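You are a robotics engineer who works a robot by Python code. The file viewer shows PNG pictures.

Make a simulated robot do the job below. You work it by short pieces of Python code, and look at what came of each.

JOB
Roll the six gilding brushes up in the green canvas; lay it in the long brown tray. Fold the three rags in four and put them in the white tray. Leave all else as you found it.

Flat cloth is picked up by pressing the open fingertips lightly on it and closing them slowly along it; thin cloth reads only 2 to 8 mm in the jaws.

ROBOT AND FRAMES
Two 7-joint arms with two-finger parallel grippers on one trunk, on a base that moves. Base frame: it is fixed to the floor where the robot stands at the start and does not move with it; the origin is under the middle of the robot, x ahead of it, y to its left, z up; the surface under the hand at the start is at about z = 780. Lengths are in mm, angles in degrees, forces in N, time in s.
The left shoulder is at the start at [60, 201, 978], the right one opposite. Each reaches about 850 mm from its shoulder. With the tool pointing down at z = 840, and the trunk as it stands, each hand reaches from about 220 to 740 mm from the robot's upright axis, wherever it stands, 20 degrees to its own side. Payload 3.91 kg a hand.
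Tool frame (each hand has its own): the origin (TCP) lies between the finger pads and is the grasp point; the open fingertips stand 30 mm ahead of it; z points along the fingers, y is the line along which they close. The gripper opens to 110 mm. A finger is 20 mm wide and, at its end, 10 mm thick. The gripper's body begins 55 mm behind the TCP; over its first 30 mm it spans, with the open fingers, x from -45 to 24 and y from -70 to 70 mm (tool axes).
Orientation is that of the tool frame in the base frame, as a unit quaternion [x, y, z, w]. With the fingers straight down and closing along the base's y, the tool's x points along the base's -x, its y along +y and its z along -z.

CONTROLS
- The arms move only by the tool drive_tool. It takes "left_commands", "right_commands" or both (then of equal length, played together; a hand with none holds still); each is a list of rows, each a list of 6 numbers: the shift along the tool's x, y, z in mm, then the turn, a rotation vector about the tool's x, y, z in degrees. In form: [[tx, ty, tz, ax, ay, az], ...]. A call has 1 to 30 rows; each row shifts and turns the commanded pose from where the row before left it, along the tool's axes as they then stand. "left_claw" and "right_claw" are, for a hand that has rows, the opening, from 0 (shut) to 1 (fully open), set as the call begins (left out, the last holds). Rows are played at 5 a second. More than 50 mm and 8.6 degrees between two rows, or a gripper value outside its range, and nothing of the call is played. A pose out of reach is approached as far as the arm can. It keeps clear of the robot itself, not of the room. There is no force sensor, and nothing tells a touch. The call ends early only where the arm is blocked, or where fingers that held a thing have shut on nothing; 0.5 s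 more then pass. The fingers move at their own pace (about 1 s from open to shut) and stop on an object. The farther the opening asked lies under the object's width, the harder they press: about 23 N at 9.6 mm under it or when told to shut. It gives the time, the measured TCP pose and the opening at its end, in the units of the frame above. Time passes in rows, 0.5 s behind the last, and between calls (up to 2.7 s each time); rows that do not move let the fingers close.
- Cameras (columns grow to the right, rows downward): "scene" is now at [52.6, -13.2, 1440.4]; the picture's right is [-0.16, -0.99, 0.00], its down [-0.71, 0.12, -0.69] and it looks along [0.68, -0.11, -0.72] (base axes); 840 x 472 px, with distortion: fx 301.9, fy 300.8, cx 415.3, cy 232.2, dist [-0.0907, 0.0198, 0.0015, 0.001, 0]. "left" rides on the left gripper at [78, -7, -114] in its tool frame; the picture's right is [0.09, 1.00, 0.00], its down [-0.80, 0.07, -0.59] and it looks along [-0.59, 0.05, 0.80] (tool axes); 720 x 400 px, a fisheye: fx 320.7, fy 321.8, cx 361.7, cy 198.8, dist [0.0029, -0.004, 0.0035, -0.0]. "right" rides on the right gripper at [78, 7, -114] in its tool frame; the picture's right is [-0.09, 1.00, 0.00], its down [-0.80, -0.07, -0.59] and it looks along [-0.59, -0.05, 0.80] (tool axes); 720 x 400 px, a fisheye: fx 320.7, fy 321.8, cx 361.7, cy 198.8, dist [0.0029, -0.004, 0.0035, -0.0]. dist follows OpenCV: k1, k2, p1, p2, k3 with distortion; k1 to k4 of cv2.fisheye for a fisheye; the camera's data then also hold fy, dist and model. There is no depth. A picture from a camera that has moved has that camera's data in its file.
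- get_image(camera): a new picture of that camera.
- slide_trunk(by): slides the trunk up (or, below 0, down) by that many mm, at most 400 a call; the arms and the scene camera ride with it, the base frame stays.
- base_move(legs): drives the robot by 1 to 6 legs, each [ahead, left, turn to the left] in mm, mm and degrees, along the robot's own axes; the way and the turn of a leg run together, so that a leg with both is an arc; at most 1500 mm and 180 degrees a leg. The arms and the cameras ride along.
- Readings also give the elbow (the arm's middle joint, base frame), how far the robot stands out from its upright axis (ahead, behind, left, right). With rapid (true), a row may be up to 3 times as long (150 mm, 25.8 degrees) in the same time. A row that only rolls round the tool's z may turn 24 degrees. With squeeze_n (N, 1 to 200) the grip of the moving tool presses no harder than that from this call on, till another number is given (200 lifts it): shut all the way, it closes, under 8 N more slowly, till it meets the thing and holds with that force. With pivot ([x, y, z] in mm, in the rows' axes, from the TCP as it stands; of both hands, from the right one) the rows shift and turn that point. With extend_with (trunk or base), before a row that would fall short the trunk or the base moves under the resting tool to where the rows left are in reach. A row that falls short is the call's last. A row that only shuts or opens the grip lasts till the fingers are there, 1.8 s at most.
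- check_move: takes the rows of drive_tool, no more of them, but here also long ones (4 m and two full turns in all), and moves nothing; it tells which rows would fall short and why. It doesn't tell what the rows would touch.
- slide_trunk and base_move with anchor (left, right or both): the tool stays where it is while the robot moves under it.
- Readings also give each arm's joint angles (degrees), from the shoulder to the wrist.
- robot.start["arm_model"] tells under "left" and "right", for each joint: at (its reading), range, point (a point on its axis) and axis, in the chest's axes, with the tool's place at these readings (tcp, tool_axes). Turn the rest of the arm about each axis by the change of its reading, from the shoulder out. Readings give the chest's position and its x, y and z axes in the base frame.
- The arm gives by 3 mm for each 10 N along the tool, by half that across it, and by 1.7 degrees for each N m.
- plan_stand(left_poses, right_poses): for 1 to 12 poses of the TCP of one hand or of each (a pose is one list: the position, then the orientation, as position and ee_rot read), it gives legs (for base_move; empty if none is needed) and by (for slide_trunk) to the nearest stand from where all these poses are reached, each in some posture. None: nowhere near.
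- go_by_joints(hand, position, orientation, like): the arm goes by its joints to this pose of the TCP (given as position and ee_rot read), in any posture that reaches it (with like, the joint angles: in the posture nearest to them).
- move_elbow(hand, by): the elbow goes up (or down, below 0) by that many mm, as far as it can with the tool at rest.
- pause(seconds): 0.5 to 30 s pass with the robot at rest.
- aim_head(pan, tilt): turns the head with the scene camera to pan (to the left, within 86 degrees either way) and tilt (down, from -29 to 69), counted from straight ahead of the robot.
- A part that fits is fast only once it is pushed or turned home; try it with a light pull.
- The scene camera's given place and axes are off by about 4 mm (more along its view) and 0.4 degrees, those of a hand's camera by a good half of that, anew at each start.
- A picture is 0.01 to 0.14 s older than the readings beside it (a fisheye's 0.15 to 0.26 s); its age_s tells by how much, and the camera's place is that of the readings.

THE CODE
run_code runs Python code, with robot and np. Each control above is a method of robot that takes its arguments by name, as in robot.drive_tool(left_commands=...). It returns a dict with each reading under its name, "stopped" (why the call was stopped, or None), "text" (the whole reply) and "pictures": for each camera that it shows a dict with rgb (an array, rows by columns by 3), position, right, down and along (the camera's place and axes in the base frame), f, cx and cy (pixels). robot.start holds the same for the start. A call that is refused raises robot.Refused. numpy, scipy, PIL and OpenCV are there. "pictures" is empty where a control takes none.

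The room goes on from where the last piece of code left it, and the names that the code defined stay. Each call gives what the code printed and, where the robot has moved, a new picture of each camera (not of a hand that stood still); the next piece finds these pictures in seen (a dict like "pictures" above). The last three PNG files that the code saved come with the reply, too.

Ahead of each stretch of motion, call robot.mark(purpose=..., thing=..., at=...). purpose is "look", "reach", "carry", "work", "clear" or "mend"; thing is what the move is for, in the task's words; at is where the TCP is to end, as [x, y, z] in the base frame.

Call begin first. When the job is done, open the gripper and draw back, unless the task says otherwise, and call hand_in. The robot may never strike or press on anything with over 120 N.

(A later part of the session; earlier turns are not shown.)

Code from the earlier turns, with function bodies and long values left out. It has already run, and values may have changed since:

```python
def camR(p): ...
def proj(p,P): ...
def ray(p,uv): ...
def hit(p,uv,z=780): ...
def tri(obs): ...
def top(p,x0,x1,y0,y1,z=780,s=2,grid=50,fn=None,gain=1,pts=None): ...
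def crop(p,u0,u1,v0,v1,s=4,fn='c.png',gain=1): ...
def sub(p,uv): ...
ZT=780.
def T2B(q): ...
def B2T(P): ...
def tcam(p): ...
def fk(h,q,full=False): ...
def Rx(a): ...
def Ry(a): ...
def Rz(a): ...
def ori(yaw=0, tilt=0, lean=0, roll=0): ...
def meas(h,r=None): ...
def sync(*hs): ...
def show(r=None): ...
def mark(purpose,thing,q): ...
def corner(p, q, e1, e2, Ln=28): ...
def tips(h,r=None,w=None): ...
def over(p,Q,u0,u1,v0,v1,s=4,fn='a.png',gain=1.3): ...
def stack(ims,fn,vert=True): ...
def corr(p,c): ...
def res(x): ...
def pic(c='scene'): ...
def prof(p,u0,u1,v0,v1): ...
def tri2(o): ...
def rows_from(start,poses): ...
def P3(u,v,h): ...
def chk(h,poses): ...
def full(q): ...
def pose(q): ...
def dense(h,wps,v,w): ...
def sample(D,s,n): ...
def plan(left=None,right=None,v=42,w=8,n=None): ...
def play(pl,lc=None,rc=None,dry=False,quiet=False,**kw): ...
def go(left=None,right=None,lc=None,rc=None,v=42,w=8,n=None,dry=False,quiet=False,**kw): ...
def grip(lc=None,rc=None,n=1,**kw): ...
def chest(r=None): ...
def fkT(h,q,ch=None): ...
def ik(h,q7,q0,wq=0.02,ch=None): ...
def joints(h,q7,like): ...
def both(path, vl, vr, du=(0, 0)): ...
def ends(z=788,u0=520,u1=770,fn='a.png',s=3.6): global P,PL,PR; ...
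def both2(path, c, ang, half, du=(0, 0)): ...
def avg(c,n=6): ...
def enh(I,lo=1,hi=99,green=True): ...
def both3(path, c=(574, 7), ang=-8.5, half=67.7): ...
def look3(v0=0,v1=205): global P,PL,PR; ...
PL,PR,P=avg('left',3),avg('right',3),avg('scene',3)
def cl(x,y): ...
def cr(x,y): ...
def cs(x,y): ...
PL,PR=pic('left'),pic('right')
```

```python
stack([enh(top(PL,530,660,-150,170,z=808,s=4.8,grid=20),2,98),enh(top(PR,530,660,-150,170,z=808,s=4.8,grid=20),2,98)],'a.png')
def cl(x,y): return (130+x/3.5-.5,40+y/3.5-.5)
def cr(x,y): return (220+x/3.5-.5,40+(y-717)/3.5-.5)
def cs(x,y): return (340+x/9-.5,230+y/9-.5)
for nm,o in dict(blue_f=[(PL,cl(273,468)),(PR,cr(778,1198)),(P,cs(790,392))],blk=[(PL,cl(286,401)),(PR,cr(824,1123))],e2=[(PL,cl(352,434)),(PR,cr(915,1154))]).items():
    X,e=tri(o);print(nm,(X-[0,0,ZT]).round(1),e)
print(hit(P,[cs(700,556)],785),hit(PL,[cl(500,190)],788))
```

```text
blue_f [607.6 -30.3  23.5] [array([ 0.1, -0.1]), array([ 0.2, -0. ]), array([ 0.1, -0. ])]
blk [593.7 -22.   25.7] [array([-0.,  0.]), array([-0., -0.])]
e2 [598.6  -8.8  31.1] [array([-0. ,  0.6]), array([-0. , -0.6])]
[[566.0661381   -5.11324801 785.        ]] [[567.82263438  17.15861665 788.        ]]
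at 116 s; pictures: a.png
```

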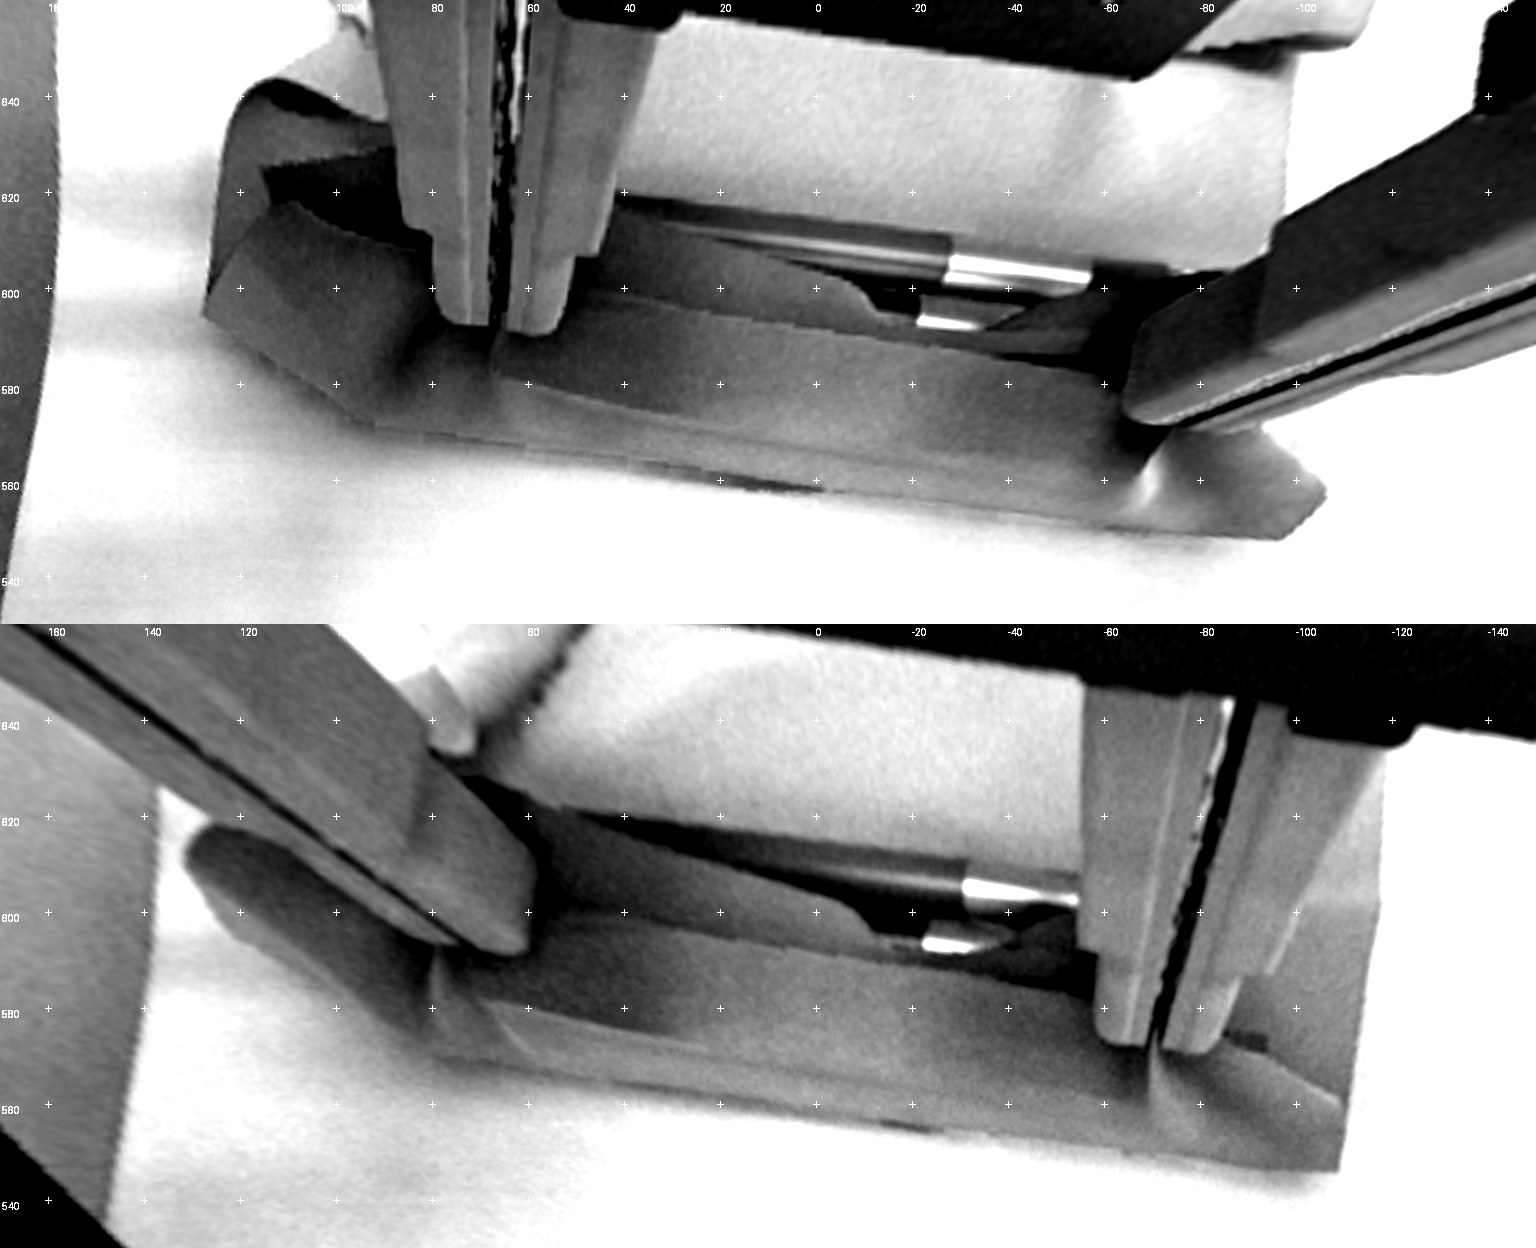

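```python
r=go([(598,65,76,-8.5),(606,64,75,-8.5),(611,63,62,-8.5)],[(579,-71,76,-8.5),(587,-72,75,-8.5),(592,-73,62,-8.5)],v=6)
look3(40,245)
```

```text
left [610.   63.2  61.8] err [-1.   0.2 -0.2] [ 0.   0.  -0.1] w 2.0 q [-12.8, 43.4, 10.8, 94.3, -32.4, 55.2, 34.5] elb [ 420.  238. 1226.]
right [589.7 -72.8  63.1] err [-2.3  0.2  1.1] [0.1 0.  0.3] w 1.9 q [1.4, 43.7, 30.2, 99.4, -46.3, 59.9, 61.7] elb [ 427. -290. 1205.]
t 118.1 stopped None chest [135.   1. 977.] [133.6, -20.8, -8.7] [530.0, 290.0, 300.0, 360.0]
at 118 s; pictures: scene, right, left, a.png, c.png
```

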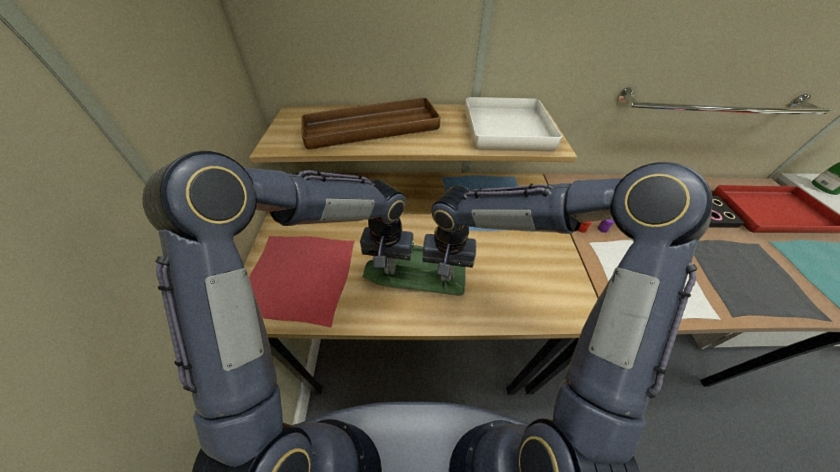

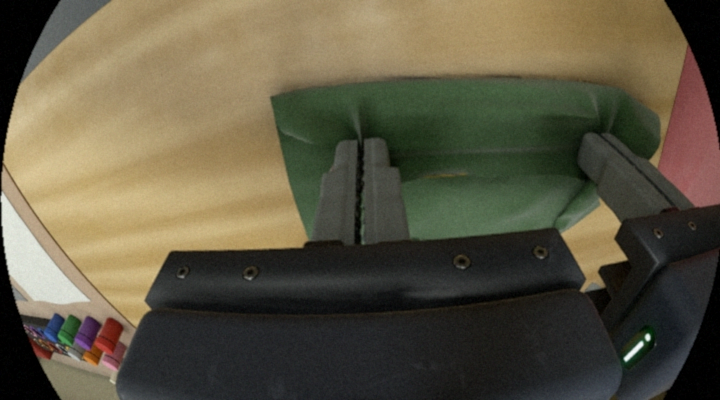

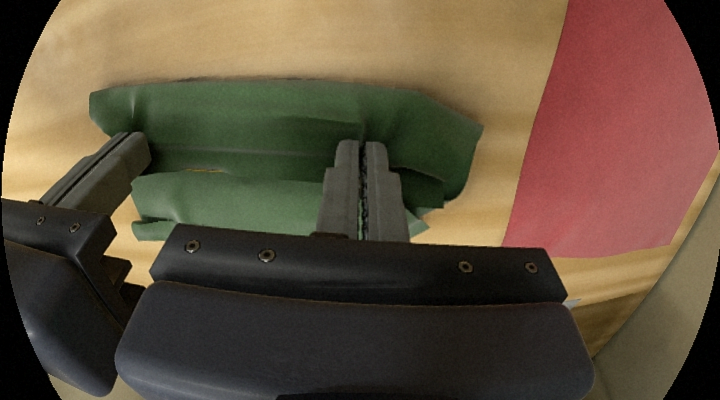

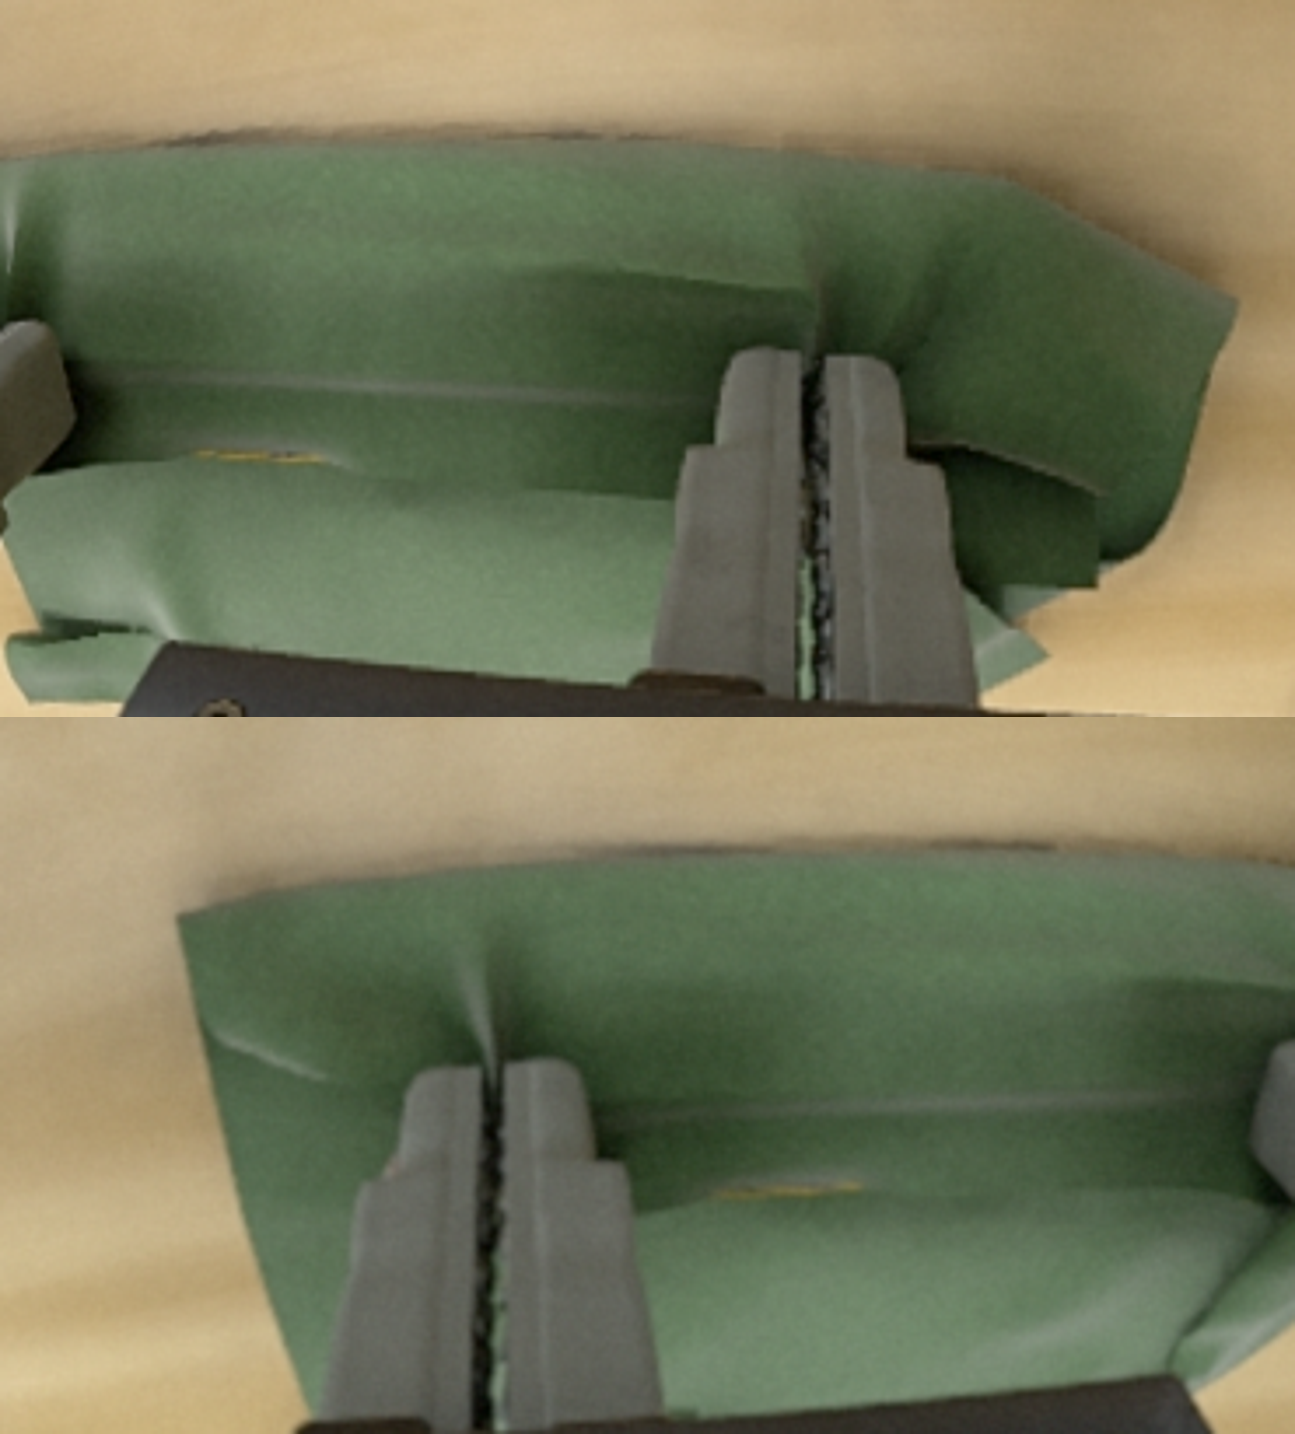

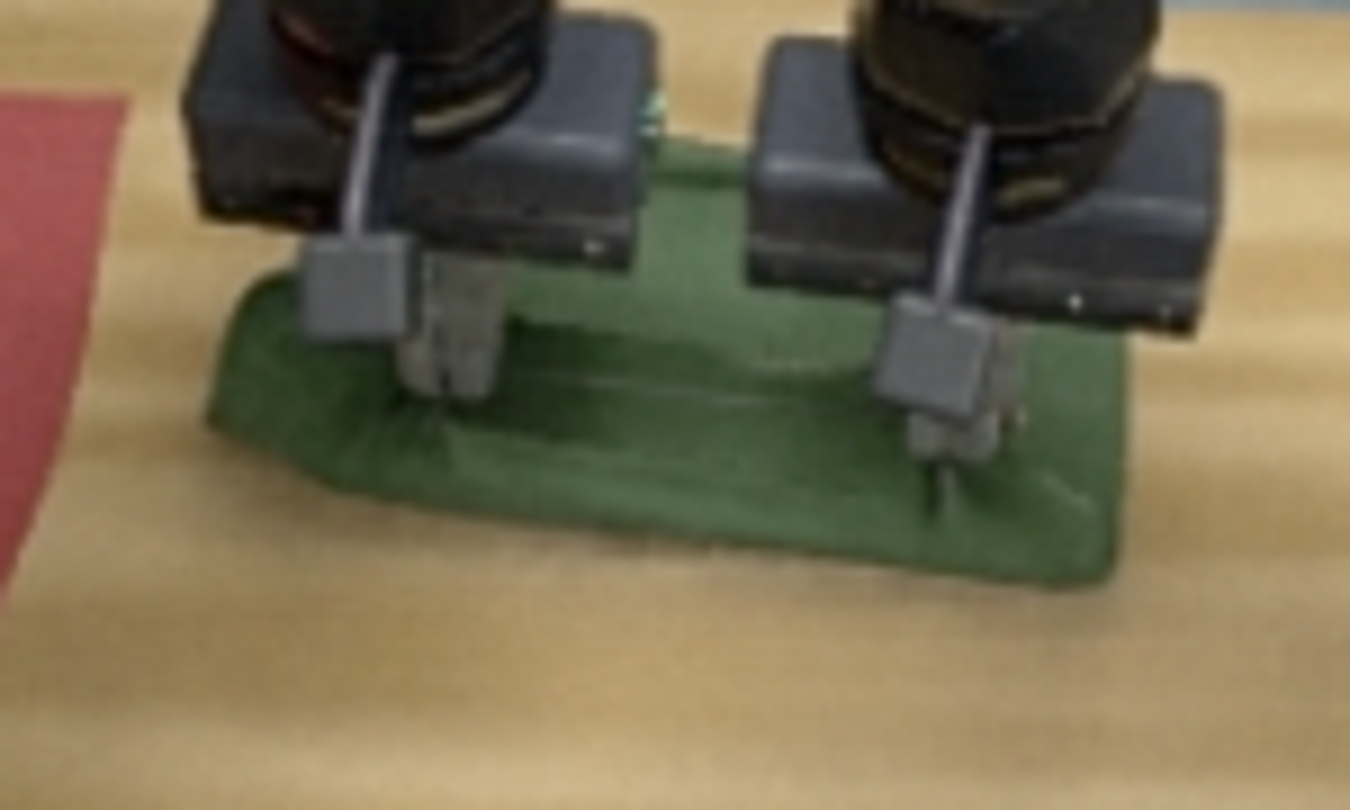

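```python
r=go([(611.5,67,62,-8.5)],[(591.5,-77,62.5,-8.5)],lc=30,rc=30,n=3,quiet=True)
mark('reach','far edge of the green canvas',(690,-10,90))
r=go([(614,68,80,-8.5),(660,66,92,-8.5),(700,62,92,-8.5)],[(594,-78,80,-8.5),(638,-82,92,-8.5),(678,-86,92,-8.5)],v=22)
PL,PR,P=avg('left',4),avg('right',4),avg('scene',3)
stack([crop(PL,130,500,0,205,3.5,None,1.3),crop(PR,220,590,0,205,3.5,None,1.3)],'a.png')
stack([top(PL,590,760,-160,160,z=784,s=4.5,grid=20,gain=1.2),top(PR,590,760,-160,160,z=784,s=4.5,grid=20,gain=1.2)],'b.png')
crop(P,340,490,220,320,9,'c.png',1.2)
```

```text
left [699.5  61.9  91.7] err [-0.5 -0.1 -0.3] [-0.   0.1 -0.1] w 29.9 q [-11.9, 52.0, 11.4, 70.1, -30.1, 68.7, 24.8] elb [ 454.  222. 1192.]
right [676.5 -86.   92.3] err [-1.5 -0.   0.3] [0.1 0.1 0.4] w 29.8 q [1.6, 50.2, 30.9, 78.2, -44.7, 71.4, 49.7] elb [ 453. -282. 1178.]
t 120.9 stopped None chest [136.   0. 977.] [133.6, -20.8, -8.7] [620.0, 290.0, 300.0, 360.0]
at 121 s; pictures: scene, right, left, a.png, b.png, c.png
```

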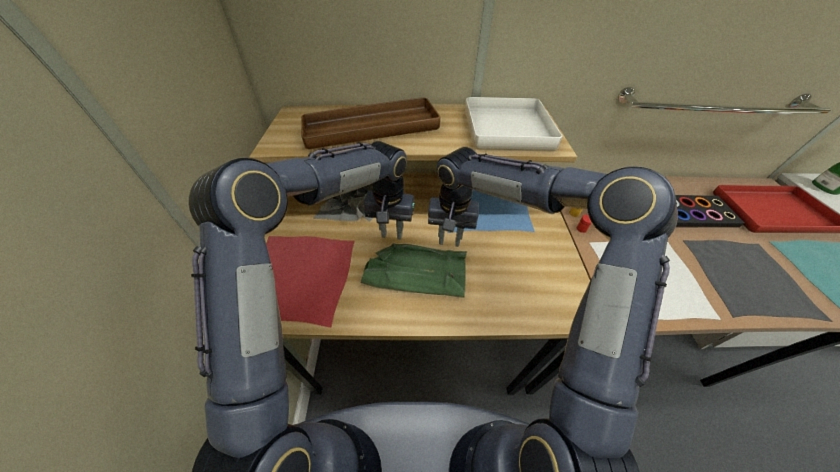

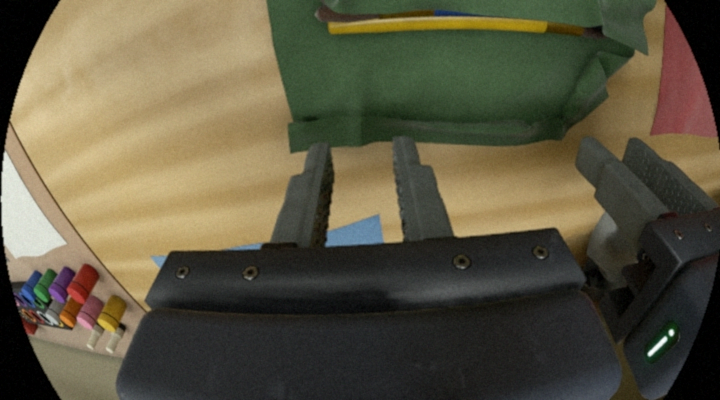

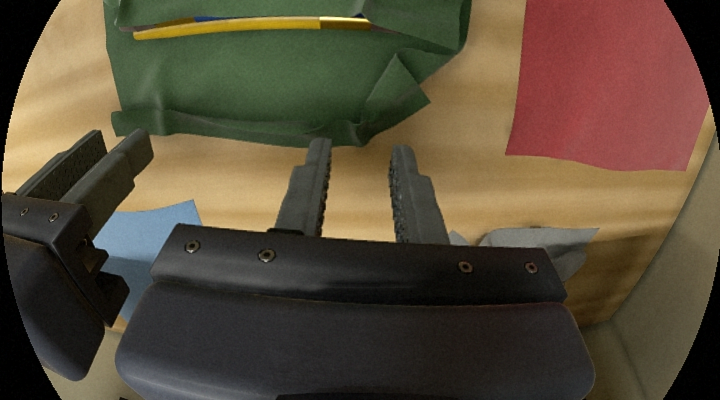

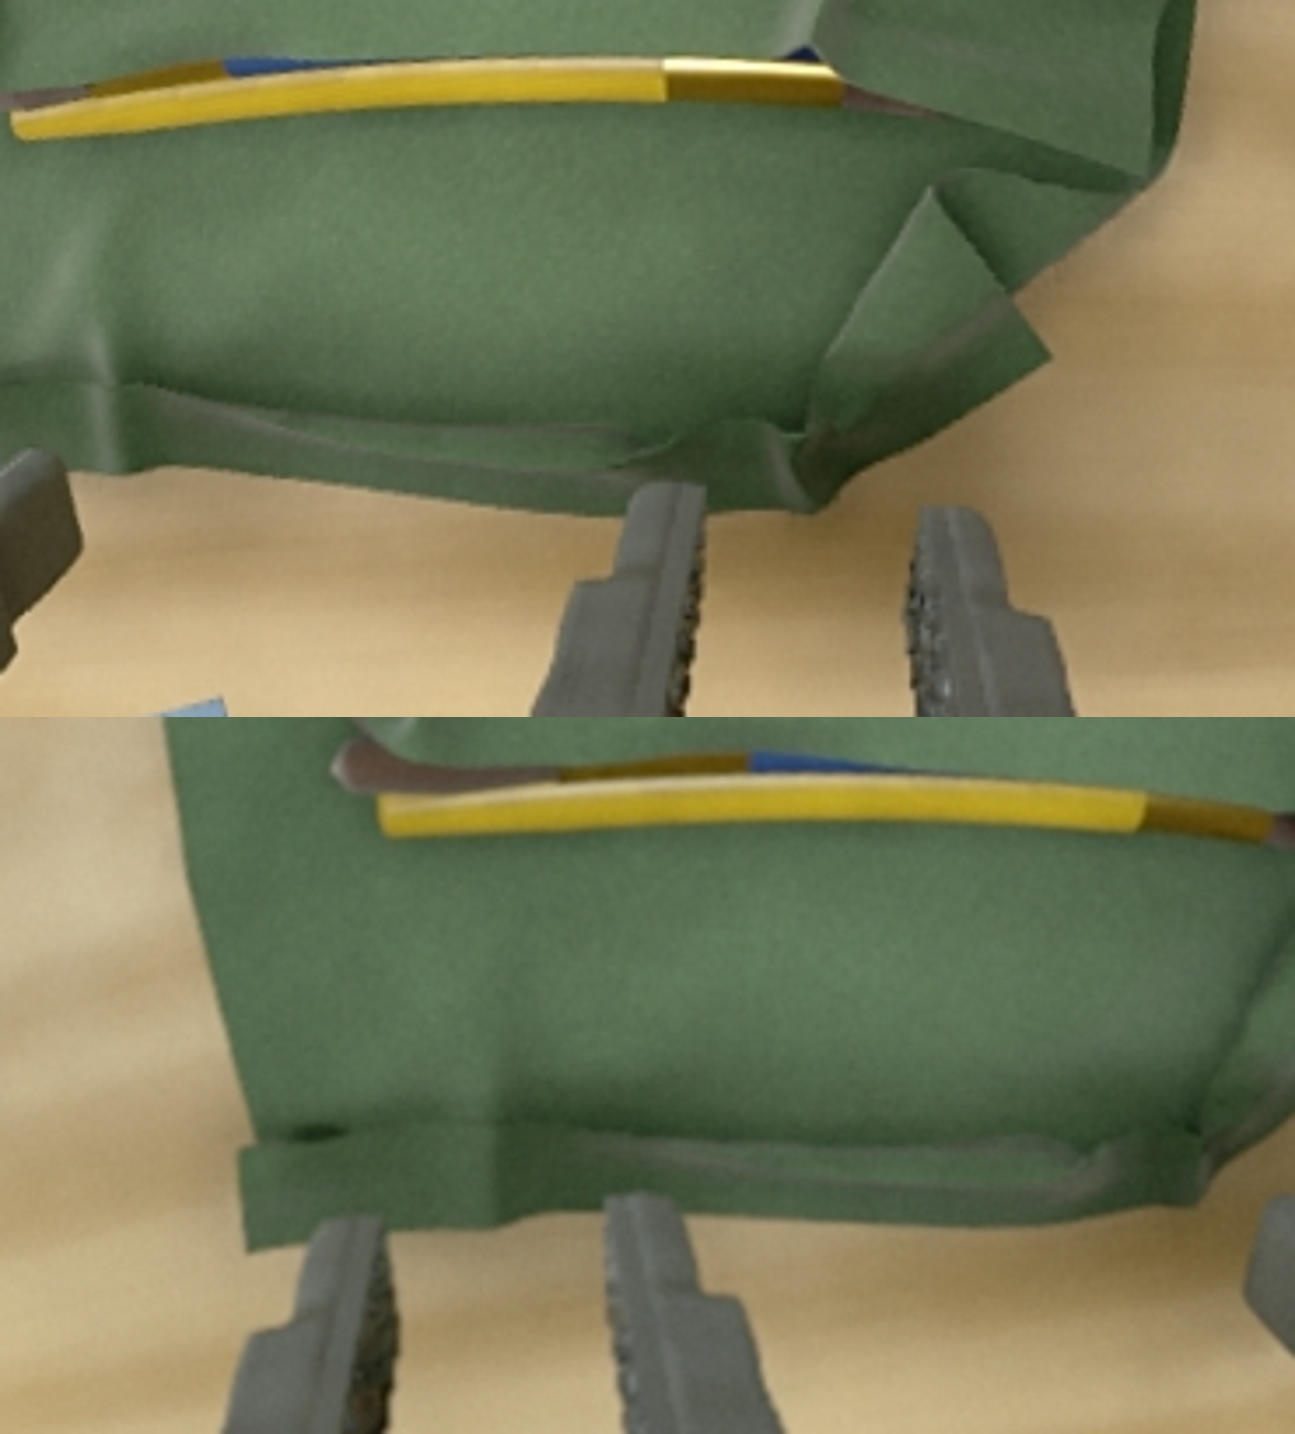

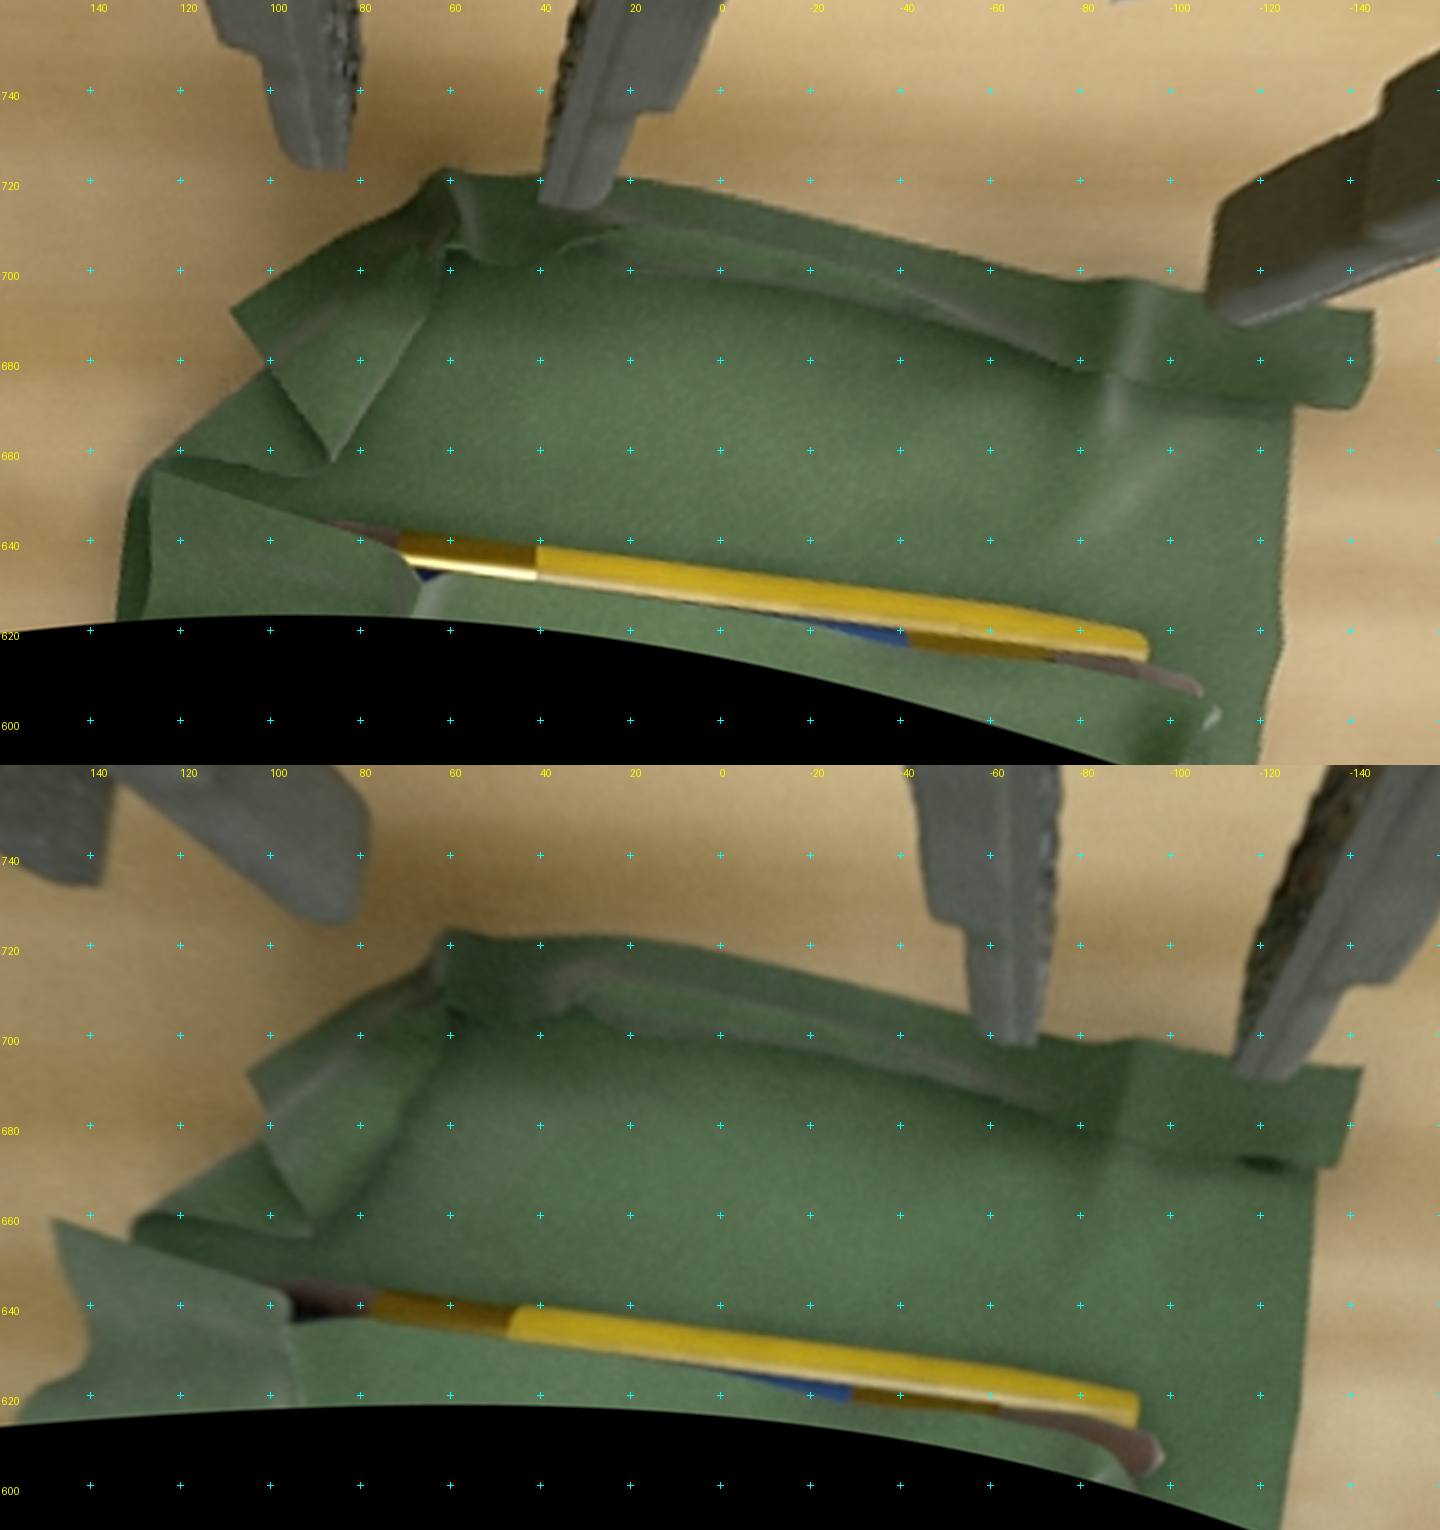

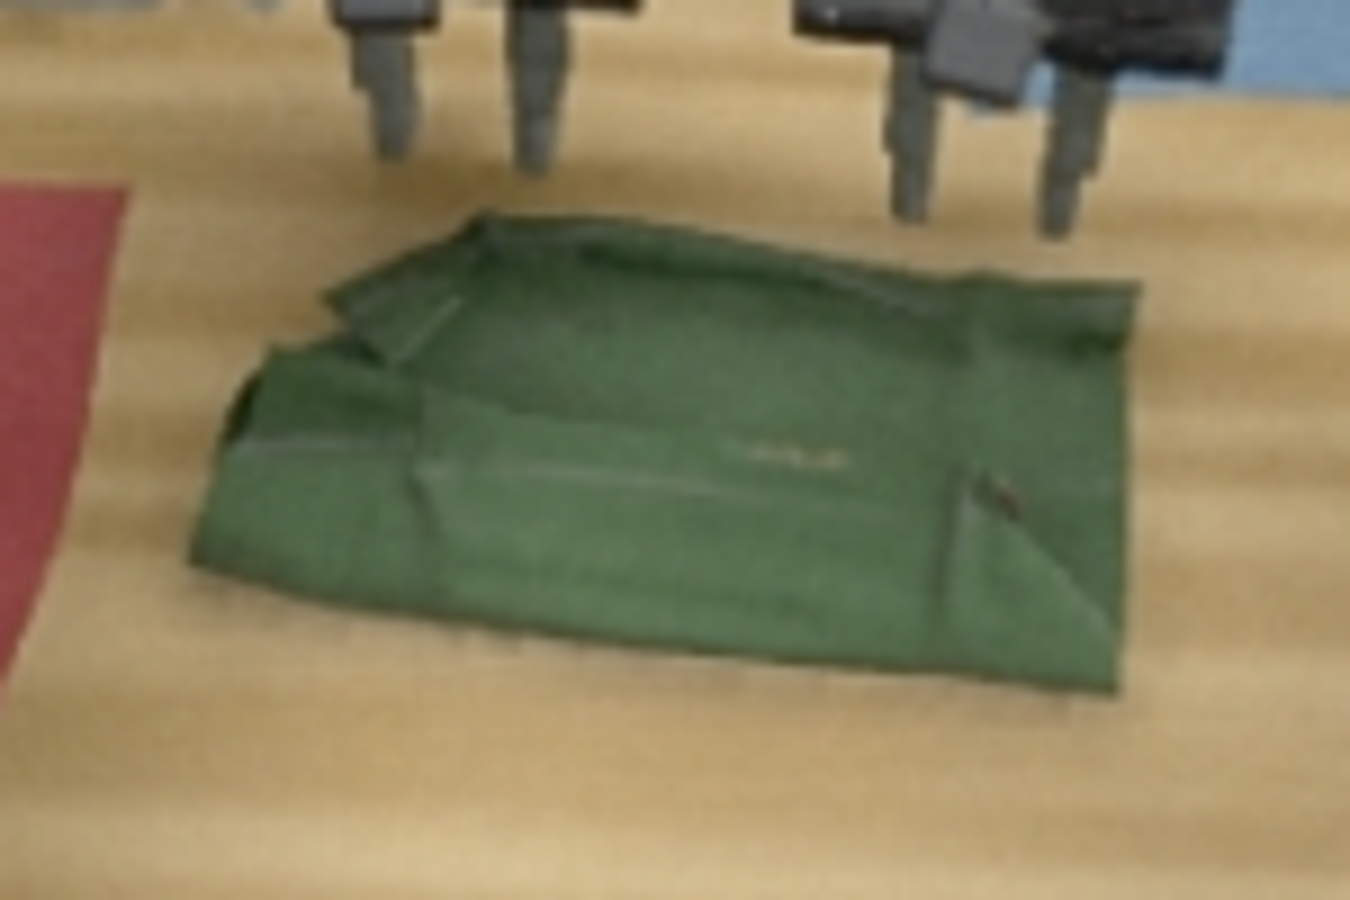

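```python
mark('mend','far corners of the green canvas',(725,-10,31))
Lw=[(698,80,55,25,6),(698,83,40,33,6),(698,83,30.8,33,6)];Rw=[(688,-112,55,-7,6),(689.5,-116,40,-7,6),(689.5,-116,30.8,-7,6)]
r=go(Lw,Rw,lc=27,rc=27,v=16)
PL,PR=pic('left'),pic('right')
stack([crop(PL,200,520,60,245,2.8,None,1.3),crop(PR,200,520,60,245,2.8,None,1.3)],'b.png',False)
r=go([(718,92,30.6,13,6),(738,93,30.4,-7,6)],[(703,-117,30.6,-7,6),(716,-118,30.4,-7,6)],v=7,w=6)
look3()
```

```text
left [697.   83.3  32.2] err [-1.   0.3  1.4] [0.1 0.1 0.1] w 27.0 q [-17.0, 53.4, -2.2, 78.8, -28.3, 52.6, 66.2] elb [ 453.  196. 1195.]
right [ 687.4 -116.2   33.2] err [-2.1 -0.2  2.4] [0.  0.2 0.1] w 26.7 q [5.8, 52.3, 27.5, 84.4, -52.9, 58.5, 51.0] elb [ 459. -297. 1163.]
t 122.9 stopped None chest [135.   0. 978.] [133.6, -20.8, -8.7] [610.0, 290.0, 290.0, 380.0]
left [737.4  93.2  31.6] err [-0.6  0.2  1.2] [-0.   0.3  0.2] w 27.0 q [-7.0, 57.1, 9.4, 69.7, -34.1, 57.0, 24.2] elb [ 475.  232. 1162.]
right [ 713.8 -117.6   33.1] err [-2.2  0.4  2.7] [-0.1  0.1  0.1] w 26.9 q [5.1, 55.3, 27.3, 77.6, -52.2, 60.9, 47.6] elb [ 469. -291. 1150.]
t 124.8 stopped None chest [135.   1. 978.] [133.6, -20.8, -8.7] [640.0, 290.0, 300.0, 370.0]
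at 125 s; pictures: scene, right, left, b.png, a.png, c.png
```

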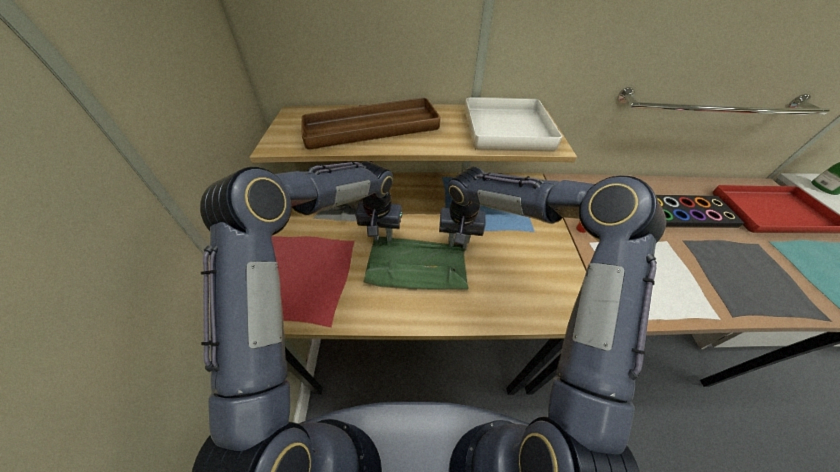

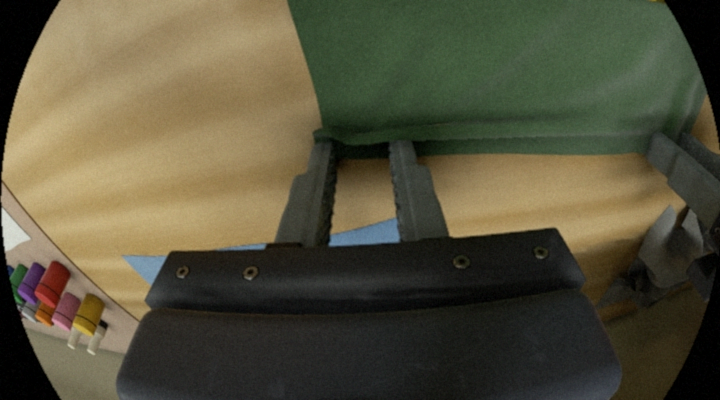

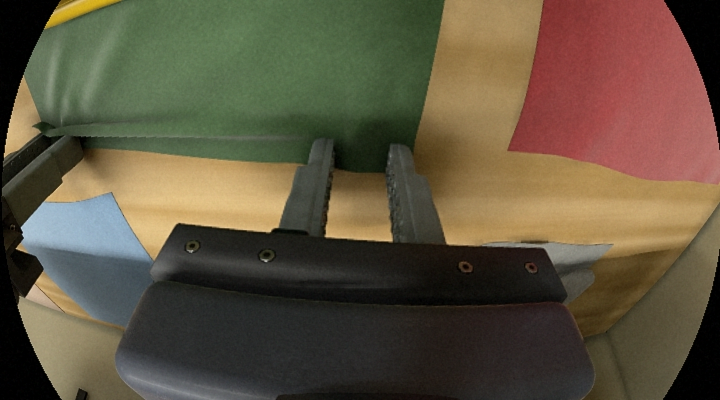

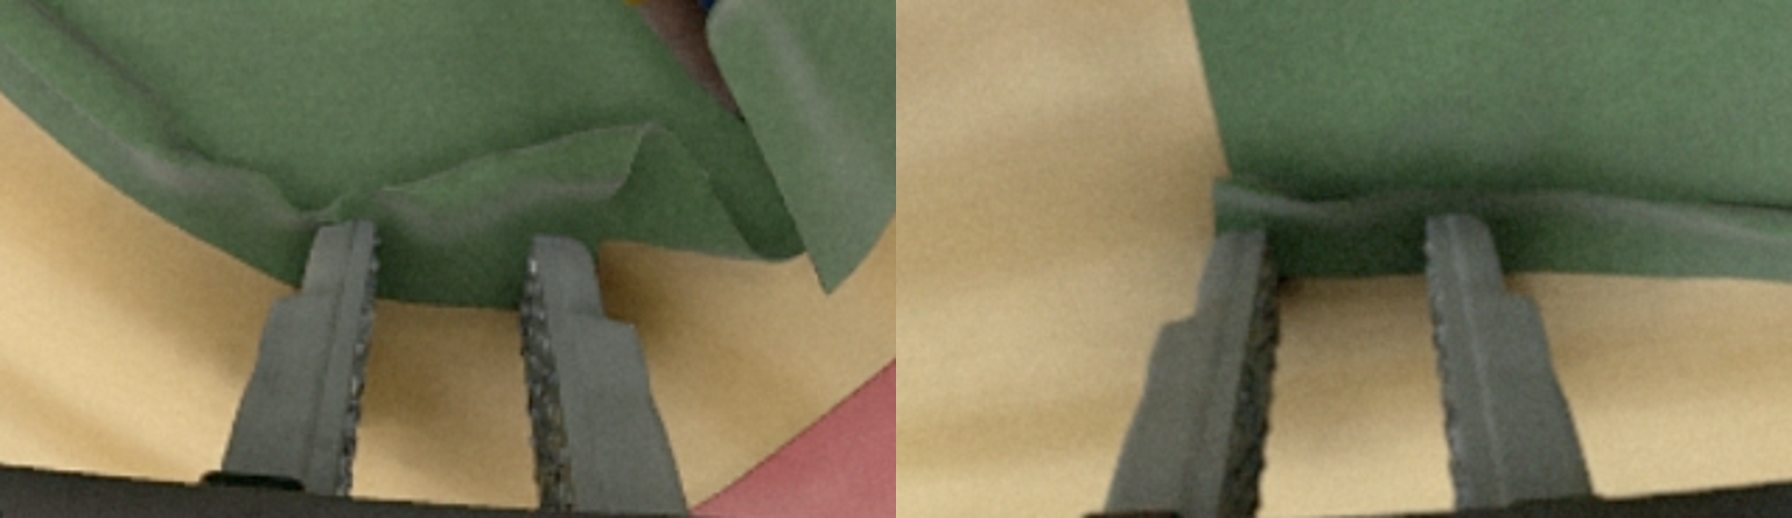

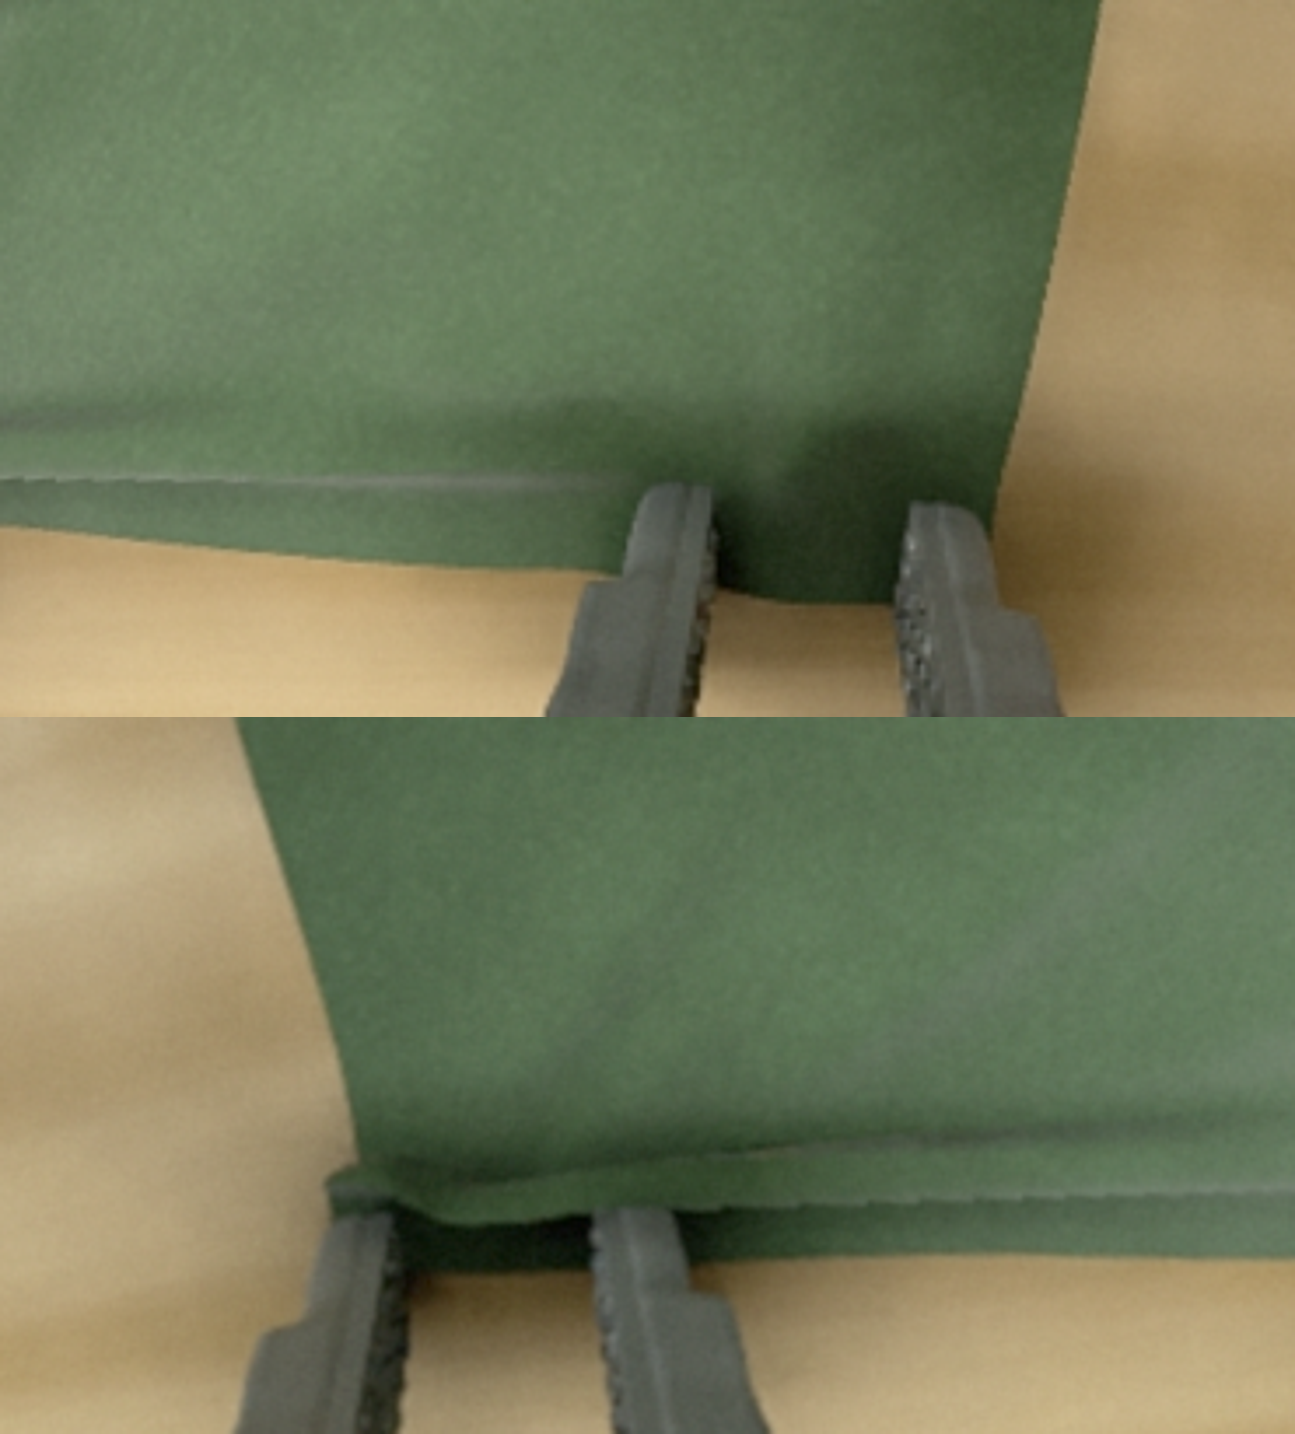

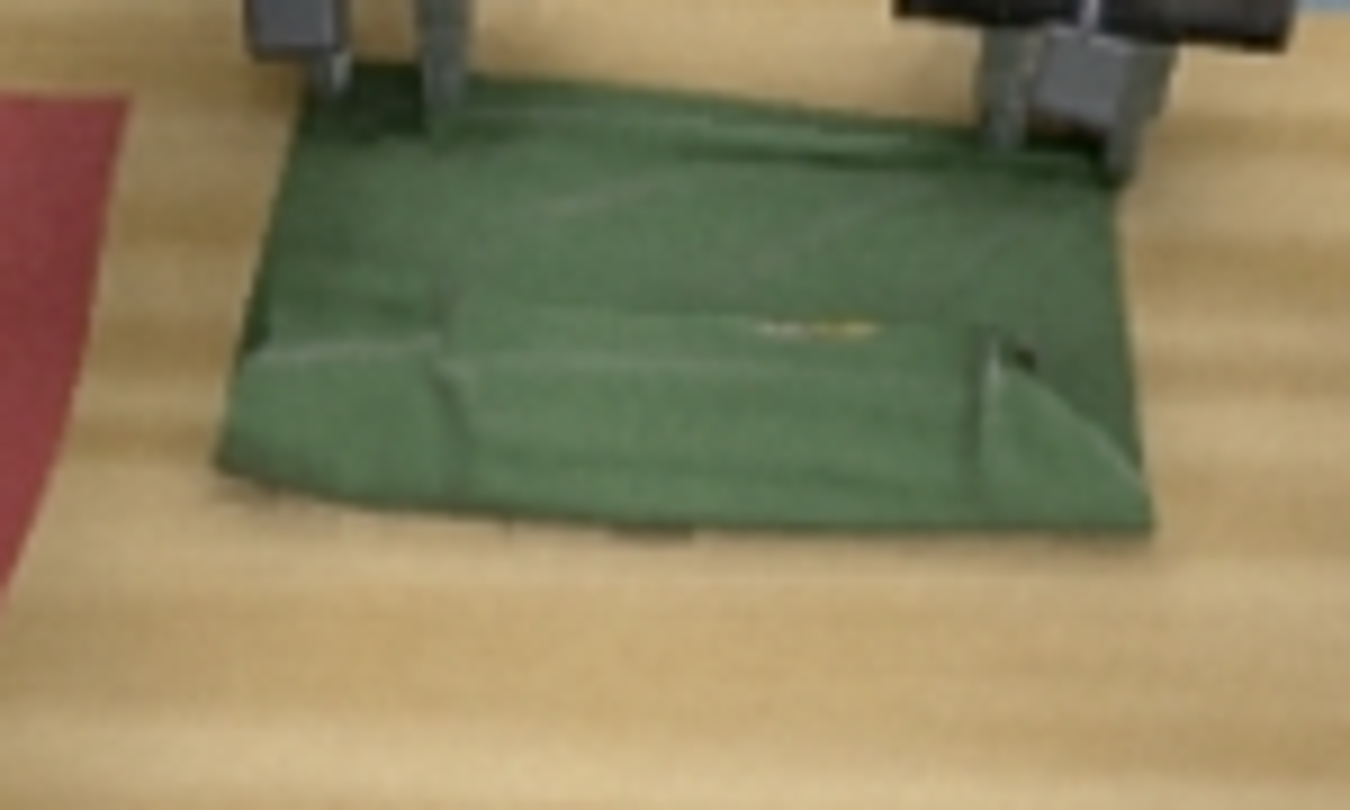

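```python
r=go(None,[(716,-118,38,-7,6),(722,-118,38,-7,6),(722,-118,31,-7,6)],v=8,quiet=True)
PR=pic('right');I1=crop(PR,200,520,60,245,2.8,None,1.3)
r=go(None,[(742,-120,30.3,-5,6)],v=6)
look3()
stack([I1,crop(PR,200,520,60,245,2.8,None,1.3)],'b.png',False)
```

```text
left [737.5  93.3  31.7] err [-0.5  0.3  1.3] [-0.   0.2  0.2] w 27.0 q [-7.0, 57.0, 9.4, 69.8, -34.2, 56.8, 24.2] elb [ 475.  232. 1163.]
right [ 739.4 -119.5   32.5] err [-2.6  0.5  2.2] [ 0.1  0.2 -0.1] w 26.9 q [4.7, 58.5, 27.3, 70.2, -51.2, 63.4, 41.9] elb [ 480. -284. 1135.]
t 127.3 stopped None chest [135.   1. 978.] [133.6, -20.8, -8.7] [650.0, 290.0, 300.0, 360.0]
at 127 s; pictures: scene, right, a.png, c.png, b.png
```

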